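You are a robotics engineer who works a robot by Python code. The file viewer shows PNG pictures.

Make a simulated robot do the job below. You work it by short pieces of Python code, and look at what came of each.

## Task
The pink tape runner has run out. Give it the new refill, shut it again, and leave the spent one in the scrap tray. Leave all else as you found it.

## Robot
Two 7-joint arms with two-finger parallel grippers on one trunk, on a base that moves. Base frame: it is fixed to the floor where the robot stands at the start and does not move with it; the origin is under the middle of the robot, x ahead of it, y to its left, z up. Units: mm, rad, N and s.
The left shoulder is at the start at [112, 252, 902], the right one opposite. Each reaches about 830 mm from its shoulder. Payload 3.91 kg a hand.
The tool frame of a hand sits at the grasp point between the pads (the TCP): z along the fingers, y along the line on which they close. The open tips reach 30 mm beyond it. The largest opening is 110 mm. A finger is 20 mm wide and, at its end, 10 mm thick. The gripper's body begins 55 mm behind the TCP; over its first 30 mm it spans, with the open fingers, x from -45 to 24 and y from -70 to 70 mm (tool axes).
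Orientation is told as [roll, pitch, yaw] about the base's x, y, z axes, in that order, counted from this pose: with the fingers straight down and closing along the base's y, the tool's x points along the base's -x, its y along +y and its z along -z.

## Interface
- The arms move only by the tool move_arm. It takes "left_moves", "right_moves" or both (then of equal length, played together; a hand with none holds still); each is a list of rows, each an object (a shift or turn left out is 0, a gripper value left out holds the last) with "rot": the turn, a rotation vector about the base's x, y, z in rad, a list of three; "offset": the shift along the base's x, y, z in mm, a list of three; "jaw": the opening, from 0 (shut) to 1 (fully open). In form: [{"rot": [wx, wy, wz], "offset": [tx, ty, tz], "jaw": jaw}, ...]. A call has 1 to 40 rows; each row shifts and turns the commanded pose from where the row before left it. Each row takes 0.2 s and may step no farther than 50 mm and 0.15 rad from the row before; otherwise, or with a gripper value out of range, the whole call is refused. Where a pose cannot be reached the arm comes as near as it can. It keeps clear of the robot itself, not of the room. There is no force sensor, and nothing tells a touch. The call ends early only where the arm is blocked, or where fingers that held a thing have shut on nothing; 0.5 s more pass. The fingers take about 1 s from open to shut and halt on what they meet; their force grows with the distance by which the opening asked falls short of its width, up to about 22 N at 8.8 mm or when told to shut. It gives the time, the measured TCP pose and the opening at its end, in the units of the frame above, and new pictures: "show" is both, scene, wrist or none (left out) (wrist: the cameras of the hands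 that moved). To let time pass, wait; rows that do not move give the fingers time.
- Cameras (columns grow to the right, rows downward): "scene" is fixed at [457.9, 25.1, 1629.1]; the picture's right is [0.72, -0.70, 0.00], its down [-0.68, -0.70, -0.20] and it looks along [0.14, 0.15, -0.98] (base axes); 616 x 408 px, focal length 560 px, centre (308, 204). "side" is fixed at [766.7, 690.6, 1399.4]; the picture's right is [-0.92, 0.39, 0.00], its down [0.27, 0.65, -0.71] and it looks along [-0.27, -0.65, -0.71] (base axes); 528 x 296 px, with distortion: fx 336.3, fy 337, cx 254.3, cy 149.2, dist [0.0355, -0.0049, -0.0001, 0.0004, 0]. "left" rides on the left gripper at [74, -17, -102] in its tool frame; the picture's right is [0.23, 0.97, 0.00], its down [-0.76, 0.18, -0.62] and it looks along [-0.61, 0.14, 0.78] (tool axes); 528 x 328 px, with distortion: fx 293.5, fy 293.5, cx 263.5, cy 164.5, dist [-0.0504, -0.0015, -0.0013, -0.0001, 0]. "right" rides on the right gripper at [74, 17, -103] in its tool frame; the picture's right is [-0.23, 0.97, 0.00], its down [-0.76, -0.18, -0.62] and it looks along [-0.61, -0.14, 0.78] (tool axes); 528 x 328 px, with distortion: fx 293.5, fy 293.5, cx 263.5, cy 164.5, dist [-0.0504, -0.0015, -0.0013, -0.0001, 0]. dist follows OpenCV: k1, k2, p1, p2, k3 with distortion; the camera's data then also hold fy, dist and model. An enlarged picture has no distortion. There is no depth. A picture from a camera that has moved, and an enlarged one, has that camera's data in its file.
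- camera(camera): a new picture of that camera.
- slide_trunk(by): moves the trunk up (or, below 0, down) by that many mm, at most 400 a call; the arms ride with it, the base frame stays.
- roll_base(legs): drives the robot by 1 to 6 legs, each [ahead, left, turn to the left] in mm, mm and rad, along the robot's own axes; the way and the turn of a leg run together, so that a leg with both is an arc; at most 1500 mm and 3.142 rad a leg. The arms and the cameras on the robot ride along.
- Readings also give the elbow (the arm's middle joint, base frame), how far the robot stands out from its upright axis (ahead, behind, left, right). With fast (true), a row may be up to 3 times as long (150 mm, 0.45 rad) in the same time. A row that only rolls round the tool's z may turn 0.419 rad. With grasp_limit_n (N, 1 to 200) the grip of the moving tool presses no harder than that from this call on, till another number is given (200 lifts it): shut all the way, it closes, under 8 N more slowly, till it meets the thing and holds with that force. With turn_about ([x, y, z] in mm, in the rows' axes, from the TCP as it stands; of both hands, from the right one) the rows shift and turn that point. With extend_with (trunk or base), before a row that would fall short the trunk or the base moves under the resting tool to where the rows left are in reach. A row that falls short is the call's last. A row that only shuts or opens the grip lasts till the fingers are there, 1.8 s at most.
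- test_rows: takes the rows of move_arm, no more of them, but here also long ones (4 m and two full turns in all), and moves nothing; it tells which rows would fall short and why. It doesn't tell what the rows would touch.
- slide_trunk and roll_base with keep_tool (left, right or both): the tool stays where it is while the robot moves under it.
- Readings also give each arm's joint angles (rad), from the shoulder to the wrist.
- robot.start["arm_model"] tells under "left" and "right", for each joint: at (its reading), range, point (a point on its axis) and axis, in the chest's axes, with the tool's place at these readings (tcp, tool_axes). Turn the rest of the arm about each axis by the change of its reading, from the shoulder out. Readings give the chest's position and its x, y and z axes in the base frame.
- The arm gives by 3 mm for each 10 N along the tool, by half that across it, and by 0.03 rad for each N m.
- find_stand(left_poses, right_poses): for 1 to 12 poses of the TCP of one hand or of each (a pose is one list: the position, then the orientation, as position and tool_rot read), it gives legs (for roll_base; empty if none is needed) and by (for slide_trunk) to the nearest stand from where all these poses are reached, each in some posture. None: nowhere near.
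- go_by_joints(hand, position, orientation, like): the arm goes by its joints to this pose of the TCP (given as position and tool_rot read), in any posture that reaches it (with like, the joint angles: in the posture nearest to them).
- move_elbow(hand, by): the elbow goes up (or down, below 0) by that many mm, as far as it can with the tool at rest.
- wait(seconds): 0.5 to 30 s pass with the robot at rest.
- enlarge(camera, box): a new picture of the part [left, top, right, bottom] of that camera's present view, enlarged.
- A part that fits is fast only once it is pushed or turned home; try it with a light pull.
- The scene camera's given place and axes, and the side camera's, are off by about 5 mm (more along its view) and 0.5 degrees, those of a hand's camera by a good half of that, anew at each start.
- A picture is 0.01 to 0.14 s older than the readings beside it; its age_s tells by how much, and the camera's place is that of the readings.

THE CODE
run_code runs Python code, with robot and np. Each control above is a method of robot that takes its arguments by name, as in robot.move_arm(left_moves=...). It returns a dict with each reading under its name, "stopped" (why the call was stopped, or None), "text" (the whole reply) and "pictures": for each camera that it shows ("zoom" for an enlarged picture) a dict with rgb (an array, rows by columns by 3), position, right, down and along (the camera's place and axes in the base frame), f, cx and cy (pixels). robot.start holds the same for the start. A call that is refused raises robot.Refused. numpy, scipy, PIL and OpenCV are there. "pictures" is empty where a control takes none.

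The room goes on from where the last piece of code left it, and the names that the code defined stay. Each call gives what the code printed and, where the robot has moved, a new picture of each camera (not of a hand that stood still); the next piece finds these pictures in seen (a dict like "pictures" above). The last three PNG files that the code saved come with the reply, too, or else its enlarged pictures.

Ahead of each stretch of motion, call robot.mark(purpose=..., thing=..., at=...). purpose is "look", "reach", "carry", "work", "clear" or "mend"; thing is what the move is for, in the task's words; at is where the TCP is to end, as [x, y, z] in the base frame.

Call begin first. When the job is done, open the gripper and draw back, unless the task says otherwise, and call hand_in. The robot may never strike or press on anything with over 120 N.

Request:
begin()

```text
The code runs in /workdir/runs/start0.
time_s: 0.0
left_position: [458.9, 384.0, 943.1]
left_tool_rot: [0.0, 0.0, 0.0]
left_width: 109.8
left_joint angles: [0.475, 2.162, 0.572, 1.836, 2.197, -1.655, 0.536]
left_elbow: [183.9, 519.8, 1089.7]
right_position: [493.0, -69.2, 1009.2]
right_tool_rot: [0.0, -0.002, 0.0]
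right_width: 109.7
right_joint angles: [2.758, 0.311, -1.29, 1.461, -1.131, 2.011, -1.826]
right_elbow: [398.0, -327.0, 1056.2]
trunk travel left (down, up): [-164.0, 350.0]
robot x, y, heading: [2.9, -3.2, 0.0]
stands out: [539.0, 324.0, 599.0, 400.0]
chest position: [96.8, 0.7, 915.2]
chest axes: [[0.7535, 0.0, -0.6575], [0.0, 1.0, 0.0], [0.6575, 0.0, 0.7535]]
at 0 s; pictures: scene, right, left, side
```

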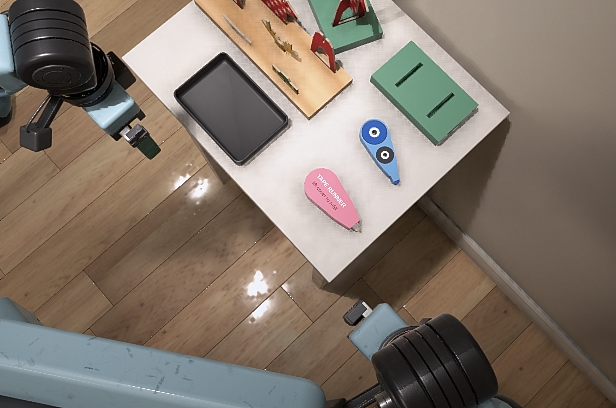

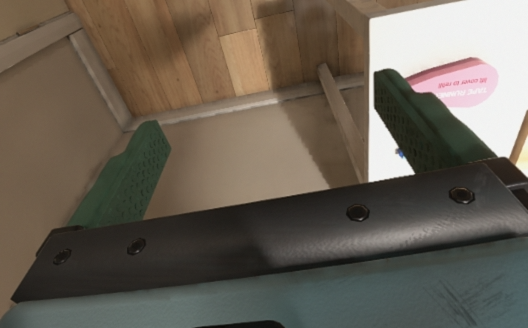

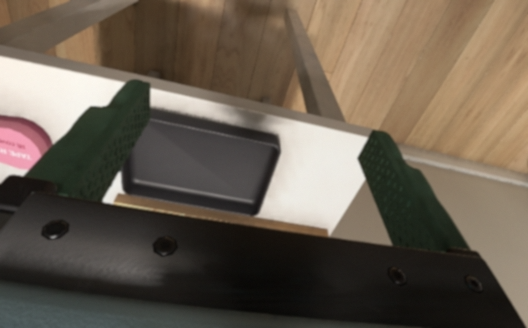

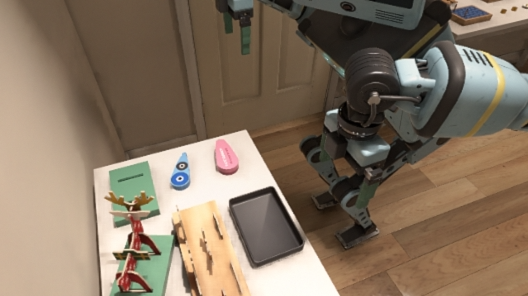

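```python
from PIL import Image
import cv2
def save(p,name): Image.fromarray(np.asarray(p['rgb']).astype(np.uint8)).save(name)
Z={}
def zoom(cam,box,name):
    r=robot.enlarge(camera=cam,box=box)
    p=r['pictures']['zoom']; Z[name]=p; save(p,name+'.png'); return p
p=zoom('scene',[290,150,390,250],'s_run')
print({k:(v if k!='rgb' else v.shape) for k,v in p.items()})
zoom('scene',[335,105,425,195],'s_ref')
zoom('side',[160,125,260,200],'d_both')
print(robot.start.keys()); print(robot.start['arm_model'])
for k,p in robot.start['pictures'].items(): print(k,{k:(v if k!='rgb' else v.shape) for k,v in p.items()})
```

```text
{'position': array([ 457.9,   25.1, 1629.1]), 'right': array([ 0.7187, -0.6953,  0.    ]), 'down': array([-0.6806, -0.7035, -0.2043]), 'along': array([ 0.1421,  0.1469, -0.9789]), 'f': 2286.8, 'cx': 177.4, 'cy': 220.3, 'age_s': 0.082, 'rgb': (408, 616, 3)}
dict_keys(['stopped', 'text', 'time_s', 'left_position', 'left_tool_rot', 'left_width', 'left_joint angles', 'left_elbow', 'right_position', 'right_tool_rot', 'right_width', 'right_joint angles', 'right_elbow', 'trunk travel left (down, up)', 'robot x, y, heading', 'stands out', 'chest position', 'chest axes', 'pictures', 'arm_model'])
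{'left': {'at': [0.47421, 2.16299, 0.57299, 1.83556, 2.19789, -1.65527, 0.53529], 'range': [[-1.15192, 2.96706], [-0.40143, 2.56563], [-2.56563, 2.56563], [0.03491, 2.51327], [-2.86234, 2.86234], [-2.00713, 2.00713], [-3.00197, 3.00197]], 'point': [[20.0, 182.0, 0.0], [20.0, 252.0, 0.0], [-5.4, 334.8, 49.6], [-48.6, 519.1, 188.8], [6.3, 490.7, 270.9], [129.5, 384.3, 401.8], [165.7, 384.2, 360.4]], 'axis': [[0.0, -1.0, 0.0], [0.8896, 0.0, 0.4567], [0.2549, -0.8297, -0.4965], [0.8007, 0.469, -0.3726], [-0.5899, 0.5092, -0.6267], [-0.3855, -0.8595, -0.3356], [-0.6573, 0.0006, 0.7536]], 'slides': [False, False, False, False, False, False, False], 'tcp': [254.4, 384.2, 258.6], 'tool_axes': [[-0.7536, 0.0011, -0.6573], [0.0012, 1.0, 0.0003], [0.6573, -0.0006, -0.7536]]}, 'right': {'at': [2.75762, 0.31084, -1.28945, 1.46136, -1.13097, 2.00992, -1.82631], 'range': [[-1.15192, 2.96706], [-0.40143, 2.56563], [-2.56563, 2.56563], [0.03491, 2.51327], [-2.86234, 2.86234], [-2.00713, 2.00713], [-3.00197, 3.00197]], 'point': [[20.0, -182.0, 0.0], [20.0, -252.0, 0.0], [55.6, -282.5, 88.1], [134.3, -326.3, 305.1], [134.8, -252.4, 376.4], [112.3, -69.4, 474.7], [148.6, -69.4, 433.3]], 'axis': [[0.0, -1.0, 0.0], [0.9272, 0.0, -0.3745], [0.3566, -0.3058, 0.8828], [-0.9226, -0.2643, 0.2811], [-0.1075, 0.8758, 0.4705], [-0.7281, 0.2529, -0.6371], [0.6585, -0.0003, -0.7526]], 'slides': [False, False, False, False, False, False, False], 'tcp': [237.4, -69.5, 331.7], 'tool_axes': [[-0.7526, 0.0002, -0.6585], [0.0003, 1.0, -0.0001], [0.6585, -0.0003, -0.7526]]}}
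scene {'position': array([ 457.9,   25.1, 1629.1]), 'right': array([ 0.7187, -0.6953,  0.    ]), 'down': array([-0.6806, -0.7035, -0.2043]), 'along': array([ 0.1421,  0.1469, -0.9789]), 'f': 560.5, 'cx': 308.0, 'cy': 204.0, 'age_s': 0.082, 'rgb': (408, 616, 3)}
right {'position': array([ 420.5,  -52.2, 1111.2]), 'right': array([ 2.278e-01,  9.737e-01, -1.000e-04]), 'down': array([ 0.7605, -0.1778,  0.6244]), 'along': array([ 0.6081, -0.1424, -0.781 ]), 'f': 293.5, 'cx': 263.5, 'cy': 164.5, 'fy': 293.5, 'dist': array([-0.0504, -0.0015, -0.0013, -0.0001,  0.    ]), 'model': 'radial', 'age_s': 0.019, 'rgb': (328, 528, 3)}
left {'position': array([ 386.4,  367.5, 1043.1]), 'right': array([-0.2254,  0.9743, -0.0013]), 'down': array([0.7619, 0.1771, 0.623 ]), 'along': array([ 0.6072,  0.1394, -0.7822]), 'f': 293.5, 'cx': 263.5, 'cy': 164.5, 'fy': 293.5, 'dist': array([-0.0504, -0.0015, -0.0013, -0.0001,  0.    ]), 'model': 'radial', 'age_s': 0.033, 'rgb': (328, 528, 3)}
side {'position': array([ 766.7,  690.6, 1399.4]), 'right': array([-0.922 ,  0.3871,  0.    ]), 'down': array([ 0.2738,  0.6521, -0.707 ]), 'along': array([-0.2736, -0.6519, -0.7073]), 'f': 336.3, 'cx': 254.3, 'cy': 149.2, 'fy': 337.0, 'dist': array([ 0.0355, -0.0049, -0.0001,  0.0004,  0.    ]), 'model': 'radial', 'age_s': 0.097, 'rgb': (296, 528, 3)}
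at 0 s; pictures: s_run.png, s_ref.png, d_both.png
```

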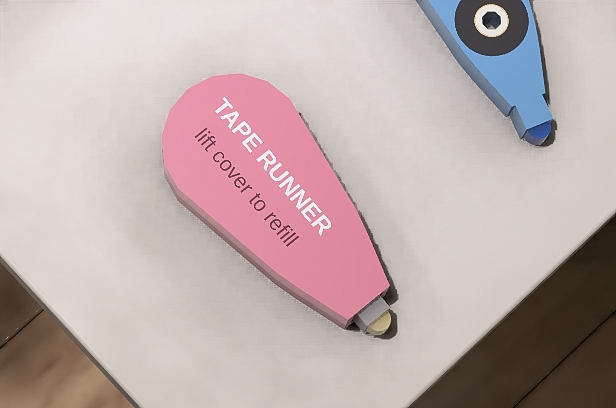

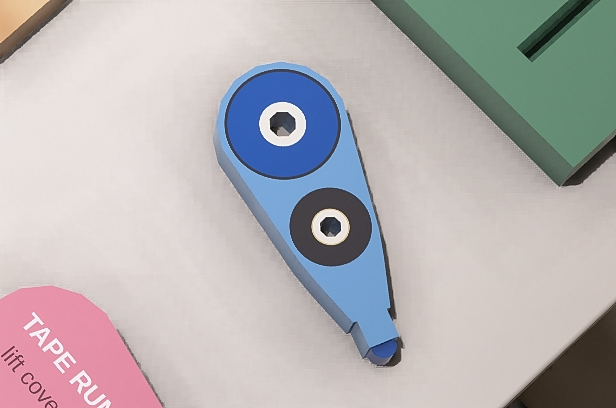

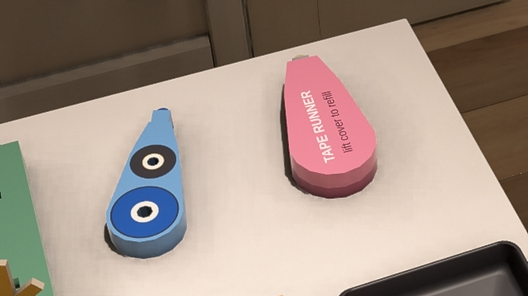

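```python
zoom('side',[205,132,250,180],'d_run')
zoom('right',[400,45,510,125],'r_run')
zoom('left',[0,100,80,185],'l_run')
```

```text
at 0 s; pictures: d_run.png, r_run.png, l_run.png
```

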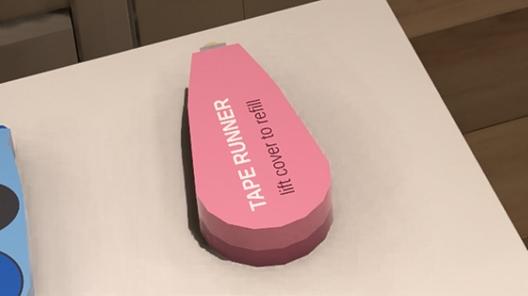

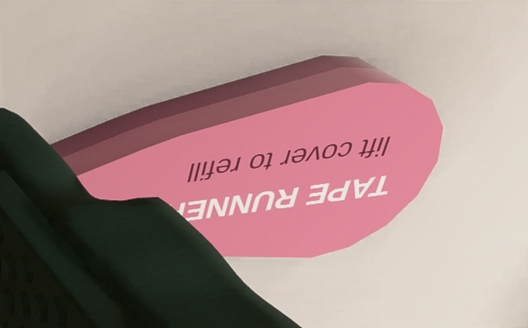

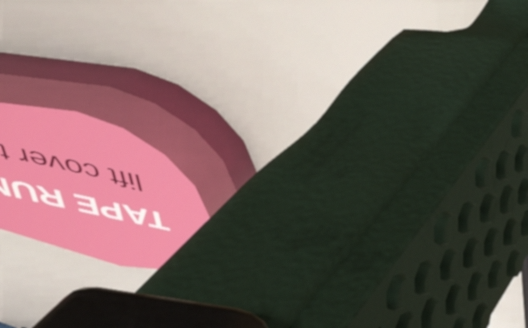

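```python
zoom('scene',[335,205,380,240],'s_nose')
zoom('scene',[295,160,350,210],'s_tail')
zoom('side',[160,146,205,195],'d_ref')
for n in Z: print(n,Z[n]['f'],Z[n]['cx'],Z[n]['cy'])
```

```text
s_run 2286.8 177.4 220.3
s_ref 2540.9 -18.4 448.8
d_both 1331.3 438.9 95.6
d_run 2078.0 429.3 106.1
r_run 1128.8 -500.3 481.8
l_run 1080.2 1053.8 248.0
s_nose 6533.7 -269.0 -11.7
s_tail 4573.6 189.7 359.0
d_ref 2039.6 698.5 19.4
at 0 s; pictures: s_nose.png, s_tail.png, d_ref.png
```

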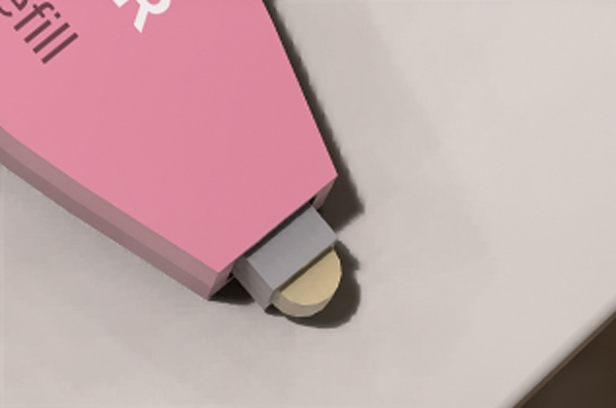

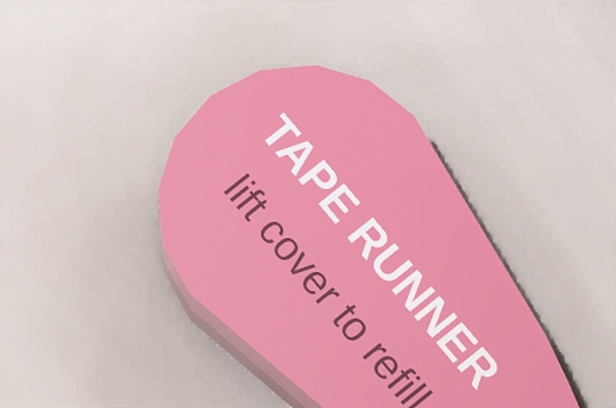

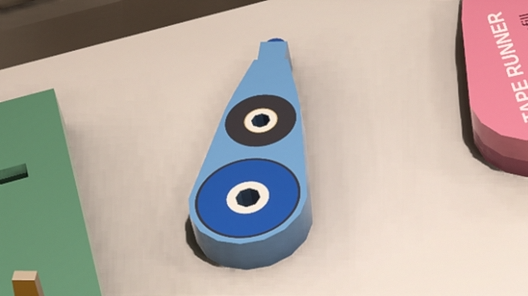

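```python
np.set_printoptions(precision=1,suppress=True)
def ray(p,u,v):
    if 'dist' in p and p.get('dist') is not None:
        K=np.array([[p['f'],0,p['cx']],[0,p.get('fy',p['f']),p['cy']],[0,0,1.]])
        x,y=cv2.undistortPoints(np.array([[[u,v]]],float),K,np.array(p['dist'],float))[0,0]
    else: x,y=(u-p['cx'])/p['f'],(v-p['cy'])/p['f']
    d=np.array(p['along'])+x*np.array(p['right'])+y*np.array(p['down'])
    return np.array(p['position'],float),d/np.linalg.norm(d)
def P(p): return Z[p] if isinstance(p,str) else p
def tri(*obs):
    A=np.zeros((3,3));b=np.zeros(3);R=[]
    for p,u,v in obs:
        o,d=ray(P(p),u,v);M=np.eye(3)-np.outer(d,d);A+=M;b+=M@o;R.append((o,M))
    X=np.linalg.solve(A,b)
    return X,np.array([np.linalg.norm(M@(X-o)) for o,M in R])
def onz(p,u,v,z):
    o,d=ray(P(p),u,v);return o+d*(z-o[2])/d[2]
def proj(p,X):
    p=P(p);d=np.asarray(X,float)-p['position'];z=d@p['along']
    x=d@p['right']/z;y=d@p['down']/z
    if p.get('dist') is not None:
        k1,k2,p1,p2,k3=p['dist'];r=x*x+y*y;s=1+k1*r+k2*r*r
        x,y=x*s+2*p1*x*y+p2*(r+2*x*x),y*s+p1*(r+2*y*y)+2*p2*x*y
    return np.stack([p['cx']+p['f']*x,p['cy']+p.get('fy',p['f'])*y],-1)
print('hub big',tri(('s_ref',282.5,123.5),('d_ref',248,197.5)))
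print('hub small',tri(('s_ref',330,227),('d_ref',260.5,120)))
print('nose +x',tri(('s_nose',338,175),('d_run',192,53)))
print('nose -x',tri(('s_nose',219,273),('d_run',239.5,43)))
print('T top',tri(('s_tail',282,113),('d_run',249,211),('r_run',387,197),('l_run',170,229)))
print('T top',tri(('s_tail',282,113),('d_run',249,211)))
print('l bot',tri(('s_tail',225,194),('d_run',293,194),('r_run',387,137),('l_run',140,173)))
print('l bot',tri(('r_run',387,137),('l_run',140,173)))
S=robot.start['pictures']
print('table corner',tri((S['scene'],327,282),(S['side'],245.5,129.5),(S['right'],370,18)))
print('table corner2',tri((S['scene'],510,113),(S['side'],94,169)))
zoom('scene',[160,35,310,180],'s_tray')
zoom('side',[215,175,320,275],'d_tray')
zoom('scene',[220,20,520,300],'s_all')
```

```text
hub big (array([731.1, 159.8, 799.8]), array([0.4, 0.4]))
hub small (array([716.7, 122.6, 799.8]), array([0.2, 0.2]))
nose +x (array([616. ,  77.1, 806.3]), array([0.2, 0.2]))
nose -x (array([596. ,  78.8, 806.1]), array([0.3, 0.3]))
T top (array([621. , 168.7, 803.1]), array([2.7, 2.1, 4.3, 1.2]))
T top (array([622.7, 170. , 806.3]), array([0.6, 0.6]))
l bot (array([602.4, 165.3, 801.9]), array([2.8, 1.5, 4.6, 1.7]))
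l bot (array([600.2, 164.8, 802.3]), array([2.9, 2.9]))
table corner (array([517.3,  42.7, 779.5]), array([4. , 4. , 4.5]))
table corner2 (array([914.3,  34.7, 783.9]), array([0.7, 0.7]))
at 0 s; pictures: s_tray.png, d_tray.png, s_all.png
```

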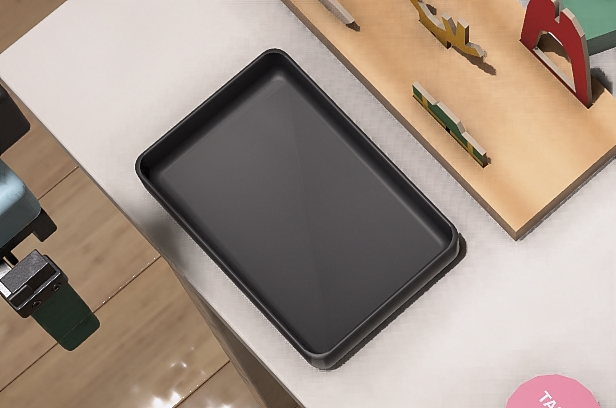

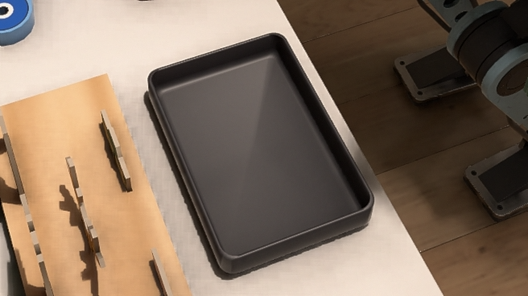

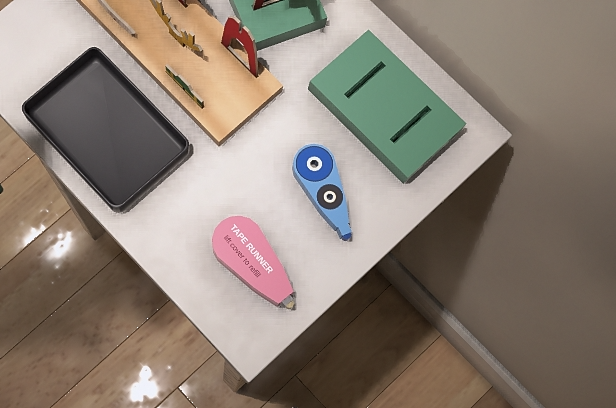

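```python
def rect(p,z,x0,x1,y0,y1,s=6,grid=10,name=None):
    # picture: up = +x, left = +y
    ys=np.arange(y1,y0,-1/s);xs=np.arange(x1,x0,-1/s)
    Yg,Xg=np.meshgrid(ys,xs)
    uv=proj(p,np.stack([Xg,Yg,np.full_like(Xg,z)],-1)).astype(np.float32)
    im=cv2.remap(np.asarray(P(p)['rgb']).astype(np.uint8),uv[...,0],uv[...,1],cv2.INTER_CUBIC)
    raw=im.copy()
    if grid:
        ov=im.copy()
        for x in range(int(np.ceil(x0/grid))*grid,int(x1)+1,grid):
            r=int(round((x1-x)*s));cv2.line(ov,(0,r),(im.shape[1],r),(0,160,0),1)
        for y in range(int(np.ceil(y0/grid))*grid,int(y1)+1,grid):
            c=int(round((y1-y)*s));cv2.line(ov,(c,0),(c,im.shape[0]),(0,160,0),1)
        im=cv2.addWeighted(ov,0.3,im,0.7,0)
        for x in range(int(np.ceil(x0/grid))*grid,int(x1)+1,grid):
            cv2.putText(im,str(x),(2,int((x1-x)*s)+4),0,0.4,(0,0,0),1)
        for y in range(int(np.ceil(y0/grid))*grid,int(y1)+1,grid):
            cv2.putText(im,str(y),(int((y1-y)*s)-10,12),0,0.4,(0,0,0),1)
    if name: Image.fromarray(im).save(name+'.png')
    return raw,Xg,Yg
rect('s_run',806,565,655,55,205,name='rect_run')
rect('s_ref',800,675,770,55,205,name='rect_ref')
zoom('side',[80,150,260,296],'d_deer')
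for uv in [(275,48),(135,165),(318,362),(460,235)]: print('tray',onz('s_tray',*uv,805))
print(tri(('s_tray',135,165),('d_tray',374,205)),tri(('s_tray',460,235),('d_tray',149,72)))
```

```text
tray [652.4 420.1 805. ]
tray [548.9 422.1 805. ]
tray [545.1 267.6 805. ]
tray [650.5 266.6 805. ]
(array([548.5, 421.5, 806.7]), array([0.3, 0.3])) (array([648.7, 265.7, 809.3]), array([0.9, 0.9]))
at 0 s; pictures: rect_run.png, rect_ref.png, d_deer.png
```

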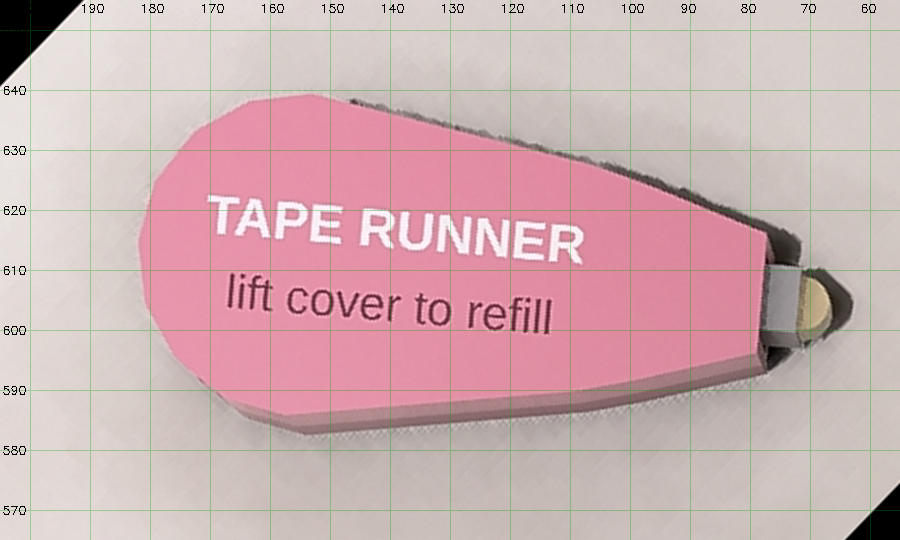

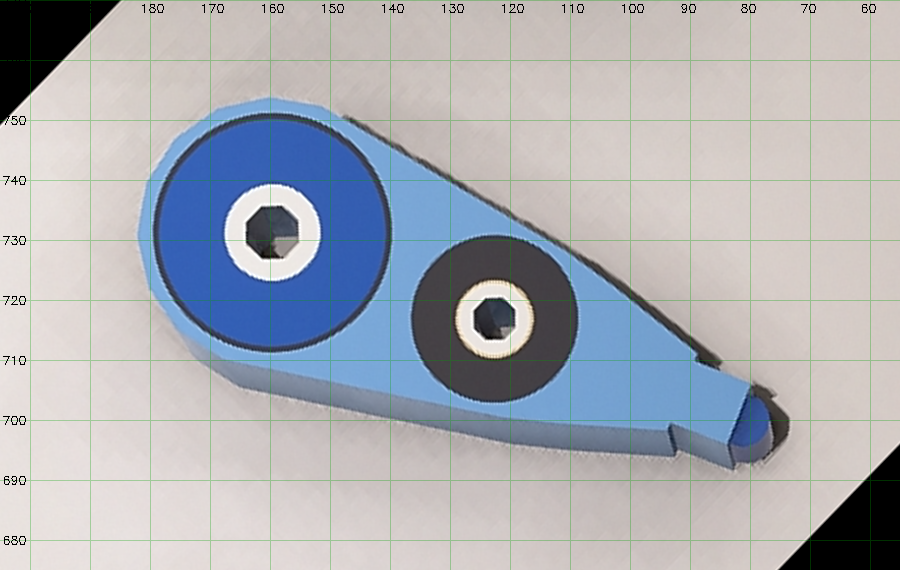

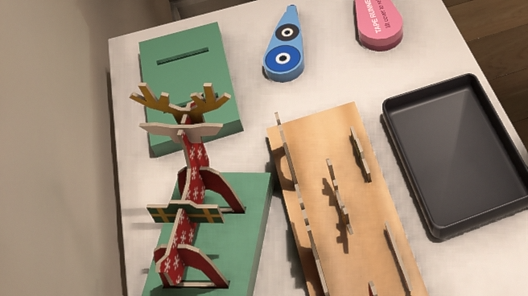

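```python
from scipy.spatial.transform import Rotation as Rot
d2r=np.pi/180
def T(hand,rows):
    r=robot.test_rows(**{hand+'_moves':rows}); print(hand,r['text'][:900]); print()
pR=np.array(robot.start['right_position']);pL=np.array(robot.start['left_position'])
for yaw in (85.4,-94.6):
    print('yaw',yaw)
    T('right',[{'offset':list(np.array([612,153,890])-pR),'rot':[0,0,yaw*d2r]},{'offset':[0,0,-65]}])
    T('left',[{'offset':list(np.array([612,153,890])-pL),'rot':[0,0,yaw*d2r]},{'offset':[0,0,-65]},{'offset':[0,0,65]},{'offset':[-15,215,0]},{'offset':[0,0,-65]},{'offset':[0,0,65]},{'offset':[135,-210,0],'rot':[0,0,-16.5*d2r]},{'offset':[0,0,-70]}])
for z in (880,920,960,1000): print(z,onz('d_deer',228,96,z),onz('d_deer',130,92,z))
print(onz('d_deer',245,210,803),onz('d_deer',222,283,803),onz('d_deer',185,205,803))
print('red piece',tri(('s_all',232,17),('d_deer',285,150)), onz('s_all',258,75,800))
```

```text
yaw 85.4
right right hand would fall short: row 1, 2 (row 1: the arm would meet the robot's body; short by 96.0 mm and 0.524 rad; no clear posture reaches the last pose from here; it does with the base 71.0 mm ahead and 71.0 to the left; it does with the tool turned by [0.524, -0.035, 0.0] rad about the base axes; with extend_with the robot looks for a place from which the rows are in reach)

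left left hand would fall short: row 1, 2, 3, 4, 7, 8 (row 1: joint 2 at its end (1 is at the shoulder); short by 45.0 mm and 0.244 rad; another posture of the arm reaches the last pose; with extend_with the robot looks for a place from which the rows are in reach)

yaw -94.6
right right hand would fall short: row 1, 2 (row 1: the arm would meet the robot's body; short by 87.0 mm and 0.524 rad; no clear posture reaches the last pose from here; it does with the base 71.0 mm ahead and 71.0 to the left; it does with the tool turned by [0.524, -0.035, 0.0] rad about the base axes; with extend_with the robot looks for a place from which the rows are in reach)

left left hand would fall short: row 1, 2, 3, 4, 7, 8 (row 1: joint 2 at its end (1 is at the shoulder); short by 44.0 mm and 0.262 rad; another posture of the arm reaches the last pose; with extend_with the robot looks for a place from which the rows are in reach)

880 [794.  256.2 880. ] [878.  215.9 880. ]
920 [791.9 289.6 920. ] [869.4 252.4 920. ]
960 [789.8 323.1 960. ] [860.8 289.  960. ]
1000 [ 787.7  356.5 1000. ] [ 852.2  325.6 1000. ]
[808.6 330.7 803. ] [841.2 391.3 803. ] [859.7 303.8 803. ]
red piece (array([760.9, 320. , 861. ]), array([2.2, 2.2])) [759.5 273.6 800. ]
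at 0 s; pictures: scene, side
```

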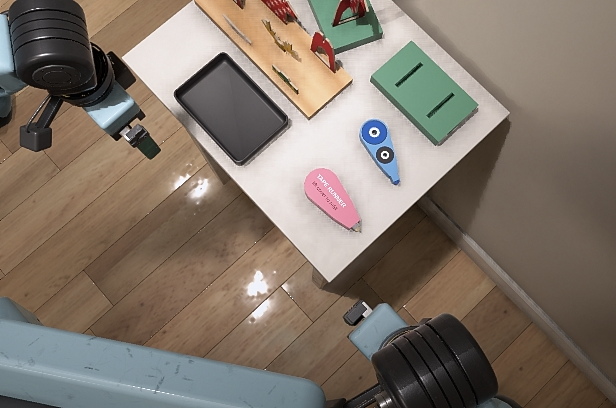

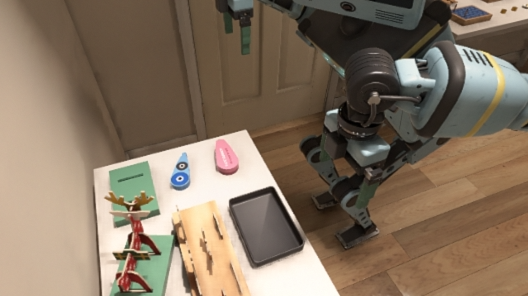

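```python
for yr in (85.4,-94.6):
  for yl in (85.4,-94.6):
    R_=[[612,153,826,0,0,yr*d2r],[612,153,890,0,0,yr*d2r],[590,-60,900,0,0,yr*d2r]]
    L_=[[612,153,824,0,0,yl*d2r],[612,153,890,0,0,yl*d2r],[598,365,825,0,0,yl*d2r],[598,365,890,0,0,yl*d2r],[731,158,822,0,0,(yl-16.5)*d2r],[731,158,890,0,0,(yl-16.5)*d2r]]
    r=robot.find_stand(left_poses=L_,right_poses=R_); print(yr,yl,r['text'])
r=robot.find_stand(left_poses=L_); print(r['text'])
zoom('side',[200,0,528,296],'d_robot')
```

```text
85.4 85.4 legs: [[150.0, 75.0, 0.0]]
by: 0.0
85.4 -94.6 legs: [[150.0, 75.0, 0.0]]
by: 0.0
-94.6 85.4 legs: [[150.0, 75.0, 0.0]]
by: 0.0
-94.6 -94.6 legs: [[150.0, 75.0, 0.0]]
by: 0.0
legs: [[150.0, 0.0, 0.0]]
by: 0.0
at 0 s; pictures: scene, side, d_robot.png
```

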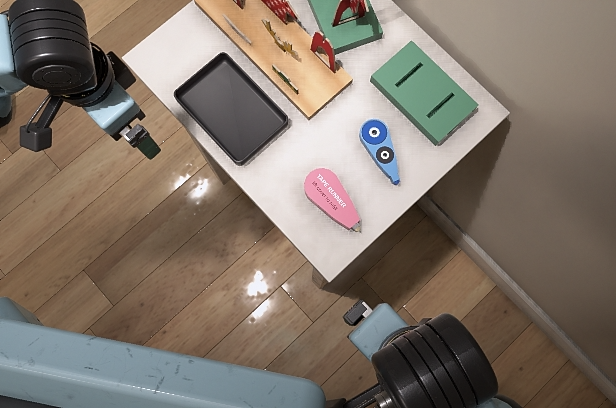

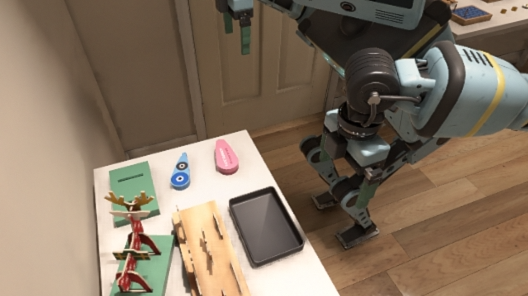

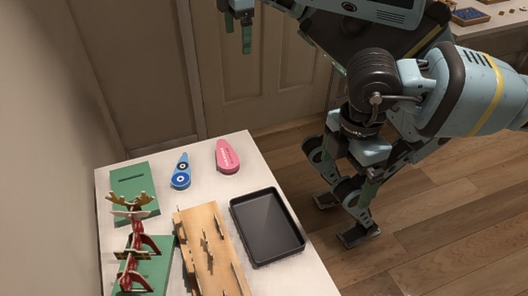

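```python
AM=robot.start['arm_model']
def fk(hand,q,cp,cA):
    m=AM[hand];Rm=np.eye(3);t=np.zeros(3);pts=[];axs=[]
    for i in range(7):
        p=np.array(m['point'][i]);a=np.array(m['axis'][i]);a=a/np.linalg.norm(a)
        pts.append(Rm@p+t);axs.append(Rm@a)
        Ri=Rot.from_rotvec(a*(q[i]-m['at'][i])).as_matrix()
        t=t+Rm@(p-Ri@p);Rm=Rm@Ri
    C=np.array(cA).T
    return C@(Rm@np.array(m['tcp'])+t)+cp, C@Rm@np.array(m['tool_axes']).T, np.array(pts)@C.T+cp, np.array(axs)@C.T
R0=np.diag([-1.,1,-1])
def Rtool(rpy): return Rot.from_euler('xyz',rpy).as_matrix()@R0
from scipy.optimize import minimize
def best(hand,pos,Rt,cp,cA,q0):
    rg=np.array(AM[hand]['range'])
    def con(x):
        p,Rm,_,_=fk(hand,x[:7],cp,cA);return np.r_[(p-pos)/300,Rot.from_matrix(Rm@Rt.T).as_rotvec()]
    r=minimize(lambda x:-x[7]+0.01*np.sum((x[:7]-q0)**2),np.r_[q0,0],constraints=[{'type':'eq','fun':con},{'type':'ineq','fun':lambda x:np.r_[x[:7]-rg[:,0]-x[7],rg[:,1]-x[:7]-x[7]]}],method='SLSQP')
    return r.success,r.x
def axes(p): return [[np.cos(p),0,-np.sin(p)],[0,1,0],[np.sin(p),0,np.cos(p)]]
np.set_printoptions(precision=2,suppress=True,linewidth=160)
for name,cp,cA in [('bow 150,100',np.array([247,100,915.]),axes(0.717)),('bow 200,140',np.array([297,140,915.]),axes(0.717)),('mid 200,140',np.array([240,140,1050.]),axes(0.3)),('up 220,140',np.array([220,140,1150.]),axes(0.0))]:
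    print(name)
    for hand,pos,yaw in [('right',[612,153,826],85),('right',[612,153,826],-95),('left',[612,153,826],85),('left',[612,153,826],-95),('left',[731,158,822],69),('left',[598,365,825],85)]:
        ok,x=best(hand,np.array(pos,float),Rtool([0,0,yaw*d2r]),cp,cA,np.array(AM[hand]['at']))
        print('  ',hand,pos,yaw,ok,x,fk(hand,x[:7],cp,cA)[2][3].round())
zoom('scene',[0,230,400,408],'s_head')
zoom('side',[230,0,460,110],'d_head')
```

```text
bow 150,100
   right [612, 153, 826] 85 True [ 2.27  0.03 -1.21  1.65 -1.56  1.93 -3.01 -0.  ] [ 596. -135.  908.]
   right [612, 153, 826] -95 True [ 2.57  0.09 -1.53  1.65 -1.29  1.61  0.09  0.4 ] [ 583. -154.  996.]
   left [612, 153, 826] 85 True [-0.48  2.73  1.51  1.91  1.92 -1.54  2.97 -0.17] [ 558.  457. 1015.]
   left [612, 153, 826] -95 True [-0.5   2.73  1.53  1.91  1.91 -1.56 -0.16 -0.17] [ 560.  457. 1010.]
   left [731, 158, 822] 69 True [-0.58  2.83  1.5   1.45  1.83 -1.62  2.34 -0.27] [576. 424. 989.]
   left [598, 365, 825] 85 True [ 0.07  2.21  0.85  2.16  2.04 -1.37  2.48  0.35] [ 410.  605. 1063.]
bow 200,140
   right [612, 153, 826] 85 True [ 2.34  0.17 -1.26  1.92 -1.41  1.85 -2.84  0.16] [ 644. -141.  927.]
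   right [612, 153, 826] -95 True [ 2.57  0.22 -1.49  1.92 -1.27  1.61  0.24  0.4 ] [ 630. -155.  996.]
   left [612, 153, 826] 85 True [-0.43  2.84  1.51  1.99  1.97 -1.47  3.14 -0.28] [ 611.  461. 1034.]
   left [612, 153, 826] -95 True [-0.45  2.84  1.54  1.99  1.95 -1.5   0.01 -0.28] [ 614.  461. 1028.]
   left [731, 158, 822] 69 True [-0.55  2.88  1.51  1.58  1.87 -1.58  2.52 -0.32] [627. 448. 999.]
   left [598, 365, 825] 85 True [ 0.28  2.38  0.69  2.33  2.18 -1.16  2.56  0.18] [ 440.  607. 1123.]
mid 200,140
   right [612, 153, 826] 85 True [ 1.9   0.21 -1.69  1.81 -1.57  1.46 -3.03 -0.02] [ 591. -153. 1051.]
   right [612, 153, 826] -95 True [ 1.95  0.2  -1.74  1.81 -1.53  1.4   0.11  0.61] [ 590. -151. 1067.]
   left [612, 153, 826] 85 True [  5.17  -1.66  42.67   1.88  54.99  11.09  -5.19 -52.13] [ 318.   63. 1046.]
   left [612, 153, 826] -95 True [-1.29  2.85  1.51  1.88  1.53 -1.51 -0.07 -0.28] [ 586.  460. 1036.]
   left [731, 158, 822] 69 True [-1.29  2.93  1.5   1.4   1.57 -1.49  2.4  -0.37] [ 591.  432. 1036.]
   left [598, 365, 825] 85 True [-0.81  2.3   0.92  2.21  1.65 -1.16  2.74  0.27] [ 481.  624. 1135.]
up 220,140
   right [612, 153, 826] 85 True [ 3.6  -2.38  0.02  4.99 -0.7  -4.48  1.84 -2.48] [320. 119. 922.]
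   right [612, 153, 826] -95 True [ 0.39 -0.32 -0.52  1.66 -0.08  4.13  2.21 -2.12] [381.   7. 872.]
   left [612, 153, 826] 85 True [  3.67  -2.76  12.17   4.93  18.73 -10.58   5.12 -15.87] [373. 277. 866.]
   left [612, 153, 826] -95 True [ 1.91 -0.36  0.43  4.93  2.63  0.62  2.39 -2.42] [ 528.  285. 1282.]
   left [731, 158, 822] 69 True [-1.62  3.04  1.19  1.21  1.66 -1.2   2.3  -0.47] [ 573.  399. 1122.]
   left [598, 365, 825] 85 True [ 0.83  0.64  2.12  4.61  4.15 -1.67  2.33 -2.09] [416. 610. 968.]
at 0 s; pictures: s_head.png, d_head.png
```

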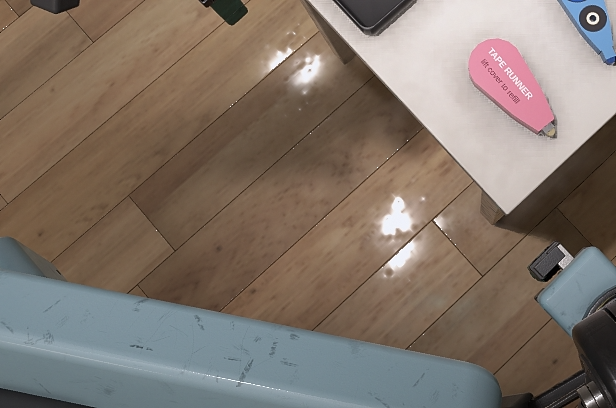

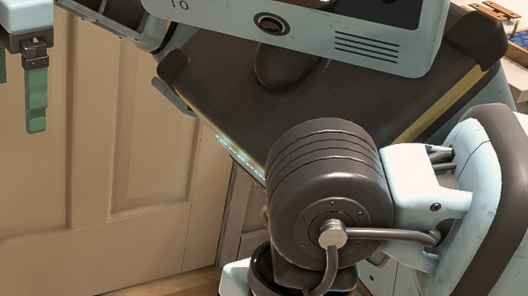

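```python
def bestm(hand,pos,Rt,cp,cA,q0):
    rg=np.array(AM[hand]['range']);pos=np.array(pos,float);q0=np.array(q0,float)
    def con(x):
        p,Rm,_,_=fk(hand,x[:7],cp,cA);return np.r_[(p-pos)/300,Rot.from_matrix(Rm@Rt.T).as_rotvec()]
    r=minimize(lambda x:-x[7]+0.02*np.sum((x[:7]-q0)**2),np.r_[q0,0],bounds=[(a-.3,b+.3) for a,b in rg]+[(-.3,1)],constraints=[{'type':'eq','fun':con},{'type':'ineq','fun':lambda x:np.r_[x[:7]-rg[:,0]-x[7],rg[:,1]-x[:7]-x[7]]}],method='SLSQP')
    return r.success,r.x
for hand,pos in (('left',pL),('right',pR)):
    q=np.array(AM[hand]['at'])
    for up in (0,100,200,250,300):
        s=1-up/350;cp=np.array([97*s,0,915.+up]);cA=axes(.717*s)
        ok,x=bestm(hand,pos,R0,cp,cA,q);q=x[:7];print(hand,up,ok,x,fk(hand,q,cp,cA)[2][3].round())
qn={'right':[1.2,0.3,-1.2,1.5,-1.2,1.2,0],'left':[1.2,0.3,-1.2,1.5,-1.2,1.2,0]}
for up,bx,by in ((250,220,130),(300,240,130)):
  s=1-up/350;cp=np.array([97*s+bx,by,915.+up]);cA=axes(.717*s);print(up,bx,by)
  for hand,pos,yaw in [('right',[612,153,826],85),('right',[612,153,826],-95),('right',[600,-80,890],-95),('left',[612,153,826],85),('left',[612,153,890],85),('left',[731,158,822],69),('left',[598,365,825],85),('left',[540,460,900],85)]:
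    for q0 in ([qn[hand]] if hand=='right' else [[1.2,0.3,-1.2,1.5,1.9,-1.2,2.5],[1.2,0.3,-1.2,1.5,-1.2,1.2,0],[1.2,0.3,1.2,1.5,1.2,1.2,0]]):
        ok,x=bestm(hand,pos,Rtool([0,0,yaw*d2r]),cp,cA,q0)
        print('  ',hand,pos,yaw,ok,x,fk(hand,x[:7],cp,cA)[2][3].round())
```

```text
left 0 True [ 0.5   2.19  0.53  1.83  2.22 -1.63  0.52  0.38] [ 182.  514. 1097.]
left 100 True [ 0.    2.06  0.65  1.93  1.99 -1.5   0.61  0.51] [ 192.  538. 1143.]
left 200 True [-0.6   2.01  0.82  1.91  1.78 -1.36  0.65  0.55] [ 201.  543. 1193.]
left 250 True [-0.72  2.13  0.62  1.85  1.81 -1.13  0.63  0.44] [ 214.  525. 1257.]
left 300 True [-0.87  2.29  0.45  1.77  1.9  -0.89  0.58  0.28] [ 238.  494. 1318.]
right 0 True [ 2.87  0.33 -1.45  1.46 -1.03  1.91 -1.88  0.1 ] [ 381. -332. 1083.]
right 100 True [ 2.61  0.38 -1.67  1.62 -1.08  1.65 -1.91  0.36] [ 366. -348. 1162.]
right 200 True [ 2.34  0.35 -1.91  1.65 -1.14  1.38 -1.96  0.62] [ 353. -340. 1244.]
right 250 True [ 2.11  0.35 -1.91  1.63 -1.26  1.35 -1.95  0.66] [ 355. -339. 1258.]
right 300 True [ 1.87  0.34 -1.89  1.57 -1.38  1.33 -1.96  0.68] [ 353. -335. 1268.]
250 220 130
   right [612, 153, 826] 85 True [ 1.95 -0.01 -2.21  1.72 -1.47  0.92  3.29 -0.29] [ 598.  -95. 1200.]
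   right [612, 153, 826] -95 True [ 1.5   0.17 -1.71  1.72 -1.87  1.43  0.1   0.58] [ 587. -150. 1067.]
   right [600, -80, 890] -95 True [ 1.39  0.9  -1.4   2.2  -1.84  1.6  -0.21  0.32] [ 482. -365. 1079.]
   left [612, 153, 826] 85 True [ 1.06  0.26 -1.21  1.83  0.92 -1.84  2.83  0.17] [522. 442. 953.]
   left [612, 153, 826] 85 True [ 1.61  0.29 -1.83  1.83 -1.81  1.32 -0.07  0.68] [ 589.  449. 1098.]
   left [612, 153, 826] 85 True [ 1.61  0.29 -1.83  1.83 -1.81  1.32 -0.07  0.68] [ 589.  449. 1098.]
   left [612, 153, 890] 85 True [ 1.18  0.26 -1.18  1.9   1.07 -1.92  2.92  0.08] [547. 440. 987.]
   left [612, 153, 890] 85 True [ 1.72  0.31 -1.76  1.9  -1.69  1.39 -0.05  0.61] [ 592.  456. 1138.]
   left [612, 153, 890] 85 True [ 1.72  0.31 -1.76  1.9  -1.69  1.39 -0.05  0.61] [ 592.  456. 1138.]
   left [731, 158, 822] 69 True [ 1.52  0.22 -1.65  1.36  1.35 -1.39  2.38  0.62] [ 587.  424. 1074.]
   left [731, 158, 822] 69 True [ 1.52  0.22 -1.65  1.36 -1.79  1.39 -0.77  0.62] [ 587.  424. 1074.]
   left [731, 158, 822] 69 True [ 1.52  0.22 -1.65  1.36 -1.79  1.39 -0.77  0.62] [ 587.  424. 1074.]
   left [598, 365, 825] 85 True [ 1.1   0.94 -1.27  2.13  1.11 -1.56  2.62  0.38] [ 445.  633. 1031.]
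   left [598, 365, 825] 85 True [ 1.29  0.96 -1.49  2.13 -1.98  1.45 -0.47  0.38] [ 460.  637. 1063.]
   left [598, 365, 825] 85 False [ 1.29 -0.65  1.06  1.02  0.07  2.31  3.3  -0.3 ] [ 523.  203. 1042.]
   left [540, 460, 900] 85 True [ 1.2   1.37 -1.23  2.39  1.34 -1.5   2.49  0.13] [ 351.  703. 1119.]
   left [540, 460, 900] 85 True [ 1.22  1.37 -1.25  2.39 -1.8   1.5  -0.65  0.13] [ 352.  703. 1120.]
   left [540, 460, 900] 85 False [ 0.96 -0.44  0.33  1.71  1.44  2.31  3.3  -0.3 ] [496. 249. 957.]
300 240 130
   right [612, 153, 826] 85 True [ 0.74  0.08 -1.1   1.65 -2.52  1.85  2.85  0.15] [ 484. -121.  953.]
   right [612, 153, 826] -95 True [ 1.24  0.17 -1.68  1.65 -2.02  1.44  0.05  0.57] [ 575. -149. 1070.]
   right [600, -80, 890] -95 True [ 1.24  0.9  -1.52  2.16 -1.95  1.48 -0.21  0.35] [ 484. -364. 1118.]
   left [612, 153, 826] 85 True [ 0.84  0.26 -1.22  1.76  0.79 -1.77  2.76  0.24] [503. 439. 977.]
   left [612, 153, 826] 85 True [ 1.35  0.29 -1.81  1.76 -1.95  1.32 -0.09  0.69] [ 582.  448. 1103.]
   left [612, 153, 826] 85 False [ 0.98 -0.7   1.2   2.02  0.21  2.31  2.25 -0.3 ] [ 491.  189. 1048.]
   left [612, 153, 890] 85 True [ 0.97  0.26 -1.21  1.87  0.94 -1.87  2.86  0.14] [ 531.  442. 1008.]
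   left [612, 153, 890] 85 True [ 1.5   0.3  -1.79  1.87 -1.81  1.36 -0.05  0.65] [ 594.  453. 1151.]
   left [612, 153, 890] 85 False [ 1.08 -0.7   1.17  2.03  0.14  2.31  2.23 -0.3 ] [ 505.  188. 1070.]
   left [731, 158, 822] 69 True [ 1.27  0.2  -1.59  1.29  1.21 -1.38  2.34  0.6 ] [ 579.  418. 1082.]
   left [731, 158, 822] 69 True [ 1.28  0.2  -1.6   1.29 -1.92  1.37 -0.8   0.6 ] [ 580.  417. 1084.]
   left [731, 158, 822] 69 False [ 1.14 -0.7   1.19  1.86  0.21  2.31  2.12 -0.3 ] [ 514.  188. 1085.]
   left [598, 365, 825] 85 True [ 0.78  0.89 -1.15  2.06  0.96 -1.54  2.55  0.45] [ 429.  622. 1040.]
   left [598, 365, 825] 85 True [ 1.16  0.93 -1.61  2.06 -2.07  1.33 -0.45  0.45] [ 468.  631. 1102.]
   left [598, 365, 825] 85 False [ 1.03 -0.7   1.15  1.23  0.1   2.31  3.28 -0.3 ] [ 498.  188. 1059.]
   left [540, 460, 900] 85 True [ 1.06  1.35 -1.37  2.35  1.19 -1.38  2.5   0.17] [ 359.  701. 1160.]
   left [540, 460, 900] 85 True [ 1.08  1.35 -1.4   2.35 -1.95  1.37 -0.64  0.17] [ 360.  701. 1161.]
   left [540, 460, 900] 85 False [ 0.98 -0.43  0.71  1.34  1.01  2.31  3.3  -0.3 ] [ 527.  262. 1031.]
at 0 s; pictures: none, as the robot has not moved
```

```python
robot.mark(purpose='reach',thing='pink tape runner',at=[612,153,890])
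r=robot.slide_trunk(by=270,keep_tool='both');print(r['text'])
```

```text
time_s: 4.6
left_position: [458.4, 384.8, 940.8]
left_tool_rot: [0.0, 0.002, 0.0]
left_width: 109.8
left_joint angles: [-0.421, 2.234, 0.401, 1.876, 1.894, -0.967, 0.6]
left_elbow: [230.7, 508.3, 1299.3]
right_position: [494.0, -69.7, 1007.2]
right_tool_rot: [0.0, 0.0, 0.0]
right_width: 109.7
right_joint angles: [2.082, 0.396, -1.639, 1.66, -1.473, 1.536, -1.881]
right_elbow: [372.2, -350.9, 1208.5]
trunk travel left (down, up): [-434.0, 80.0]
robot x, y, heading: [2.9, -3.2, 0.0]
stands out: [540.0, 280.0, 588.0, 416.0]
chest position: [36.1, 0.1, 1180.7]
chest axes: [[0.9201, 0.0, -0.3917], [0.0, 1.0, 0.0], [0.3917, 0.0, 0.9201]]
at 5 s; pictures: scene, side
```

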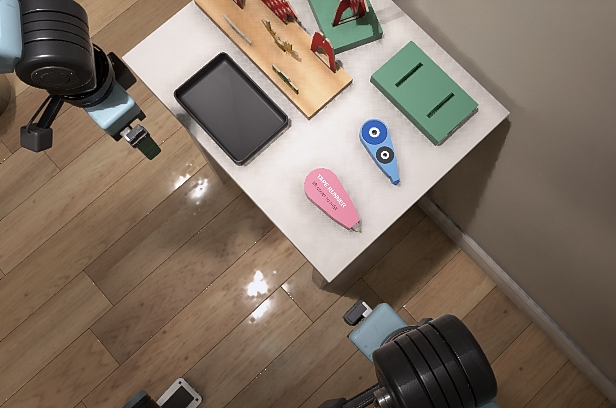

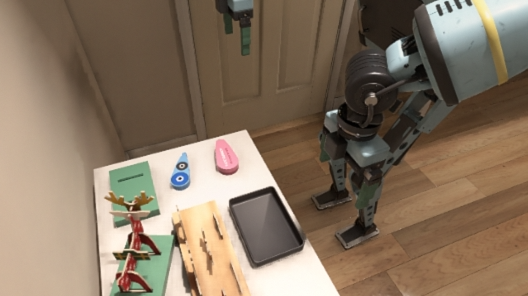

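```python
cp=np.array(r['chest position']);cA=r['chest axes'];qL=np.array(r['left_joint angles'])
ok,x=bestm('left',[390,330,945],Rtool([0,0,-94.6*d2r]),cp,cA,[1.2,1.3,-1.3,2.2,1.3,-1.4,-0.6]);print(ok,x);qLr=x[:7]
for s in np.linspace(0,1,11):
    p,Rm,pts,_=fk('left',qL+(qLr-qL)*s,cp,cA);print(p.round(),Rm[:,2],pts[3].round())
cp2=cp+[190,130,0]
for hand,pos,yaw in [('right',[612,153,826],-95),('right',[612,153,900],-95),('right',[600,-80,890],-95),('left',[612,153,826],-95),('left',[612,153,890],-95),('left',[731,158,822],-111),('left',[598,365,825],-95)]:
    ok,x=bestm(hand,pos,Rtool([0,0,yaw*d2r]),cp2,cA,qLr if hand=='left' else r['right_joint angles'])
    print('  ',hand,pos,yaw,ok,x,fk(hand,x[:7],cp2,cA)[2][3].round())
```

```text
True [ 1.48  1.23 -1.14  2.19  1.42 -1.64 -0.73  0.32]
[458. 384. 941.] [-0.  0. -1.] [ 230.  507. 1298.]
[436. 437. 961.] [ 0.01  0.04 -1.  ] [ 187.  530. 1304.]
[409. 473. 969.] [ 0.    0.06 -1.  ] [ 146.  549. 1297.]
[383. 492. 967.] [-0.01  0.04 -1.  ] [ 113.  564. 1278.]
[364. 494. 957.] [-0.02  0.01 -1.  ] [  89.  575. 1251.]
[353. 483. 944.] [-0.03 -0.04 -1.  ] [  77.  582. 1219.]
[351. 460. 933.] [-0.04 -0.07 -1.  ] [  78.  585. 1186.]
[356. 430. 925.] [-0.05 -0.1  -0.99] [  90.  584. 1157.]
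[365. 396. 925.] [-0.05 -0.09 -0.99] [ 114.  579. 1134.]
[378. 362. 932.] [-0.03 -0.06 -1.  ] [ 145.  569. 1121.]
[390. 330. 945.] [-0.  0. -1.] [ 181.  557. 1120.]
   right [612, 153, 826] -95 True [ 1.65  0.17 -1.67  1.62 -1.9   1.44  0.01  0.57] [ 560. -147. 1065.]
   right [612, 153, 900] -95 True [ 1.87  0.17 -1.71  1.71 -1.69  1.43  0.06  0.58] [ 575. -150. 1136.]
   right [600, -80, 890] -95 True [ 1.83  0.87 -1.7   2.11 -1.78  1.41 -0.23  0.41] [ 478. -358. 1134.]
   left [612, 153, 826] -95 True [ 1.76  0.28 -1.8   1.73  1.32 -1.32 -0.15  0.68] [ 564.  447. 1098.]
   left [612, 153, 890] -95 True [ 1.95  0.29 -1.83  1.81  1.49 -1.32 -0.12  0.69] [ 572.  449. 1159.]
   left [731, 158, 822] -111 True [ 1.64  0.17 -1.54  1.22  1.27 -1.43 -0.87  0.57] [ 559.  409. 1063.]
   left [598, 365, 825] -95 True [ 1.33  0.9  -1.3   2.04  1.12 -1.52 -0.56  0.48] [ 434.  625. 1042.]
at 5 s; pictures: none, as the robot has not moved
```

```python
robot.mark(purpose='reach',thing='spent refill in the pink tape runner',at=[390,330,945])
r=robot.go_by_joints(hand='left',position=[390,330,945],orientation=[0,0,-94.6*d2r],like=[float(v) for v in qLr]);print(r['text'])
if r['stopped'] is None and r['left_joint angles'][1]<1.6:
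    robot.mark(purpose='reach',thing='pink tape runner',at=[684,60,1007])
    r=robot.roll_base(legs=[[190,130,0]]);print(r['text'])
```

```text
time_s: 9.2
left_position: [389.6, 330.2, 944.1]
left_tool_rot: [0.001, -0.004, -1.651]
left_width: 109.8
left_joint angles: [1.442, 1.227, -1.094, 2.19, 1.419, -1.644, -0.735]
left_elbow: [179.3, 554.8, 1116.6]
right_position: [495.2, -69.6, 1008.4]
right_tool_rot: [0.0, 0.0, 0.0]
right_width: 109.7
right_joint angles: [2.089, 0.394, -1.651, 1.66, -1.468, 1.527, -1.883]
right_elbow: [367.7, -354.2, 1206.7]
trunk travel left (down, up): [-434.0, 80.0]
robot x, y, heading: [2.9, -3.2, 0.0]
stands out: [540.0, 280.0, 630.0, 416.0]
chest position: [35.6, -0.6, 1180.6]
chest axes: [[0.9207, 0.0, -0.3903], [0.0, 1.0, 0.0], [0.3903, 0.0, 0.9207]]
time_s: 10.8
left_position: [585.3, 458.1, 942.5]
left_tool_rot: [-0.006, 0.001, -1.657]
left_width: 109.8
left_joint angles: [1.443, 1.22, -1.096, 2.187, 1.414, -1.655, -0.731]
left_elbow: [374.5, 685.3, 1114.5]
right_position: [685.8, 59.0, 1008.1]
right_tool_rot: [-0.002, 0.001, -0.008]
right_width: 109.7
right_joint angles: [2.089, 0.394, -1.651, 1.658, -1.466, 1.529, -1.883]
right_elbow: [561.0, -225.2, 1210.2]
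trunk travel left (down, up): [-434.0, 81.0]
robot x, y, heading: [189.2, 127.3, -0.01]
stands out: [543.0, 280.0, 630.0, 414.0]
chest position: [228.1, 131.3, 1182.2]
chest axes: [[0.9199, -0.0065, -0.3922], [0.0065, 1.0, -0.0015], [0.3922, -0.0012, 0.9199]]
at 11 s; pictures: scene, right, left, side
```

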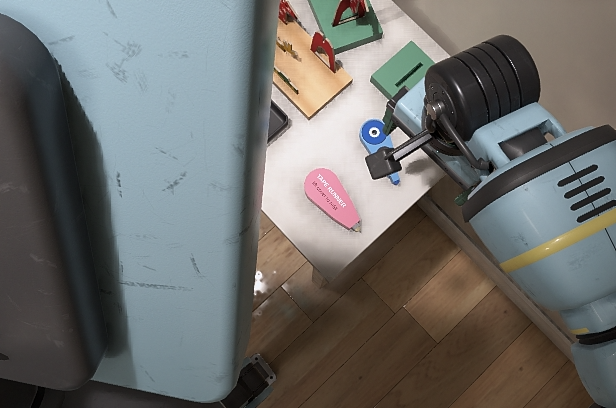

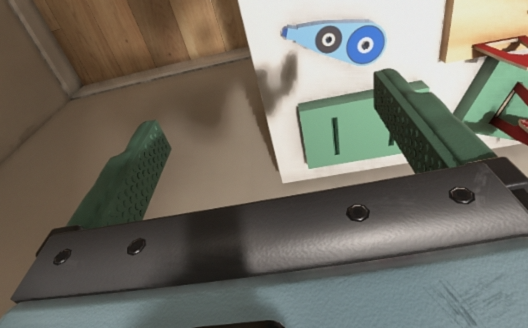

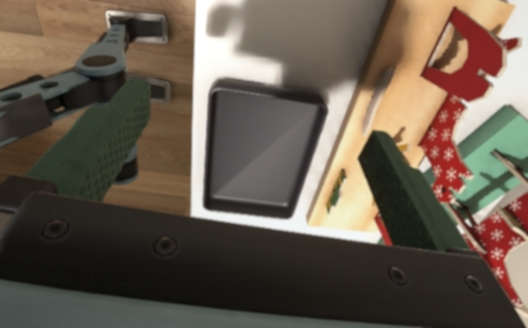

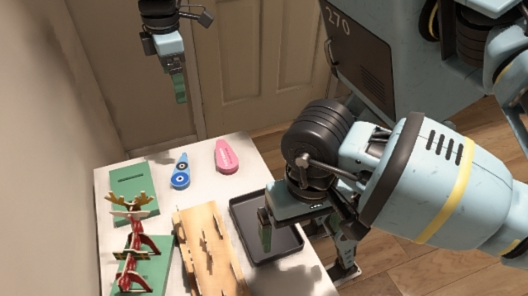

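```python
ST=r
POSE={}
_zoom=zoom
def zoom(cam,box,name):
    p=_zoom(cam,box,name);p['cam']=cam
    if cam in('left','right'): p['tcp']=np.array(ST[cam+'_position']);p['rpy']=np.array(ST[cam+'_tool_rot']);p['w']=ST[cam+'_width']
    return p
for n,p in Z.items():
    p['cam']={'s':'scene','d':'side','r':'right','l':'left'}[n[0]]
    if n[0] in 'rl': p['tcp']=np.array(robot.start[p['cam']+'_position']);p['rpy']=np.array(robot.start[p['cam']+'_tool_rot'])
zoom('right',[275,5,400,85],'r1_ref')
def cur(hand): return np.array(ST[hand+'_position'],float),Rot.from_euler('xyz',ST[hand+'_tool_rot'])
def path(hand,pts,rpy=None,jaw=None,step=35,n=None,start=None,rspan=(0,1),blend=25):
    """smooth rows from the present pose through rounded waypoints"""
    p0,r0=cur(hand) if start is None else start
    W=[p0]+[np.array(p,float) for p in pts];C=[W[0]]
    for a,b,c in zip(W,W[1:],W[2:]):
        l1,l2=np.linalg.norm(a-b),np.linalg.norm(c-b)
        u=b+(a-b)/l1*min(blend,l1/2);v=b+(c-b)/l2*min(blend,l2/2)
        C+=[(1-t)**2*u+2*t*(1-t)*b+t*t*v for t in np.linspace(0,1,12)]
    C=np.array(C+[W[-1]]);s=np.r_[0,np.cumsum(np.linalg.norm(np.diff(C,axis=0),axis=1)+1e-9)]
    rv=np.zeros(3) if rpy is None else ((rpy if isinstance(rpy,Rot) else Rot.from_euler('xyz',rpy))*r0.inv()).as_rotvec()
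    if n is None: n=int(max(2,np.ceil(1.5*s[-1]/step),np.ceil(1.5*np.linalg.norm(rv)/(rspan[1]-rspan[0])/0.145)))
    t=np.linspace(0,1,n+1);e=3*t**2-2*t**3
    Q=np.stack([np.interp(e*s[-1],s,C[:,k]) for k in range(3)],1)
    er=np.clip((e-rspan[0])/(rspan[1]-rspan[0]),0,1)
    j0=ST[hand+'_width']/110;rows=[]
    for i in range(n):
        row={'offset':[float(v) for v in Q[i+1]-Q[i]],'rot':[float(v) for v in rv*(er[i+1]-er[i])]}
        if jaw is not None: row['jaw']=float(jaw)
        rows.append(row)
    return rows
def show(r):
    for k in('stopped','time_s','left_position','left_tool_rot','left_width','right_position','right_tool_rot','right_width','chest position'): print(k,r[k],end='; ')
    print()
def mv(hand,rows,**kw):
    global ST
    ST=robot.move_arm(**{hand+'_moves':rows},**kw);show(ST);return ST
YAW=-94.6*d2r
rows=path('right',[[612.4,154,868]],[0,0,YAW],jaw=0.7)
T('right',rows+[{'offset':[0,0,-45]}]);print(len(rows))
```

```text
right every row is in reach

17
at 11 s; pictures: scene, side, r1_ref.png
```

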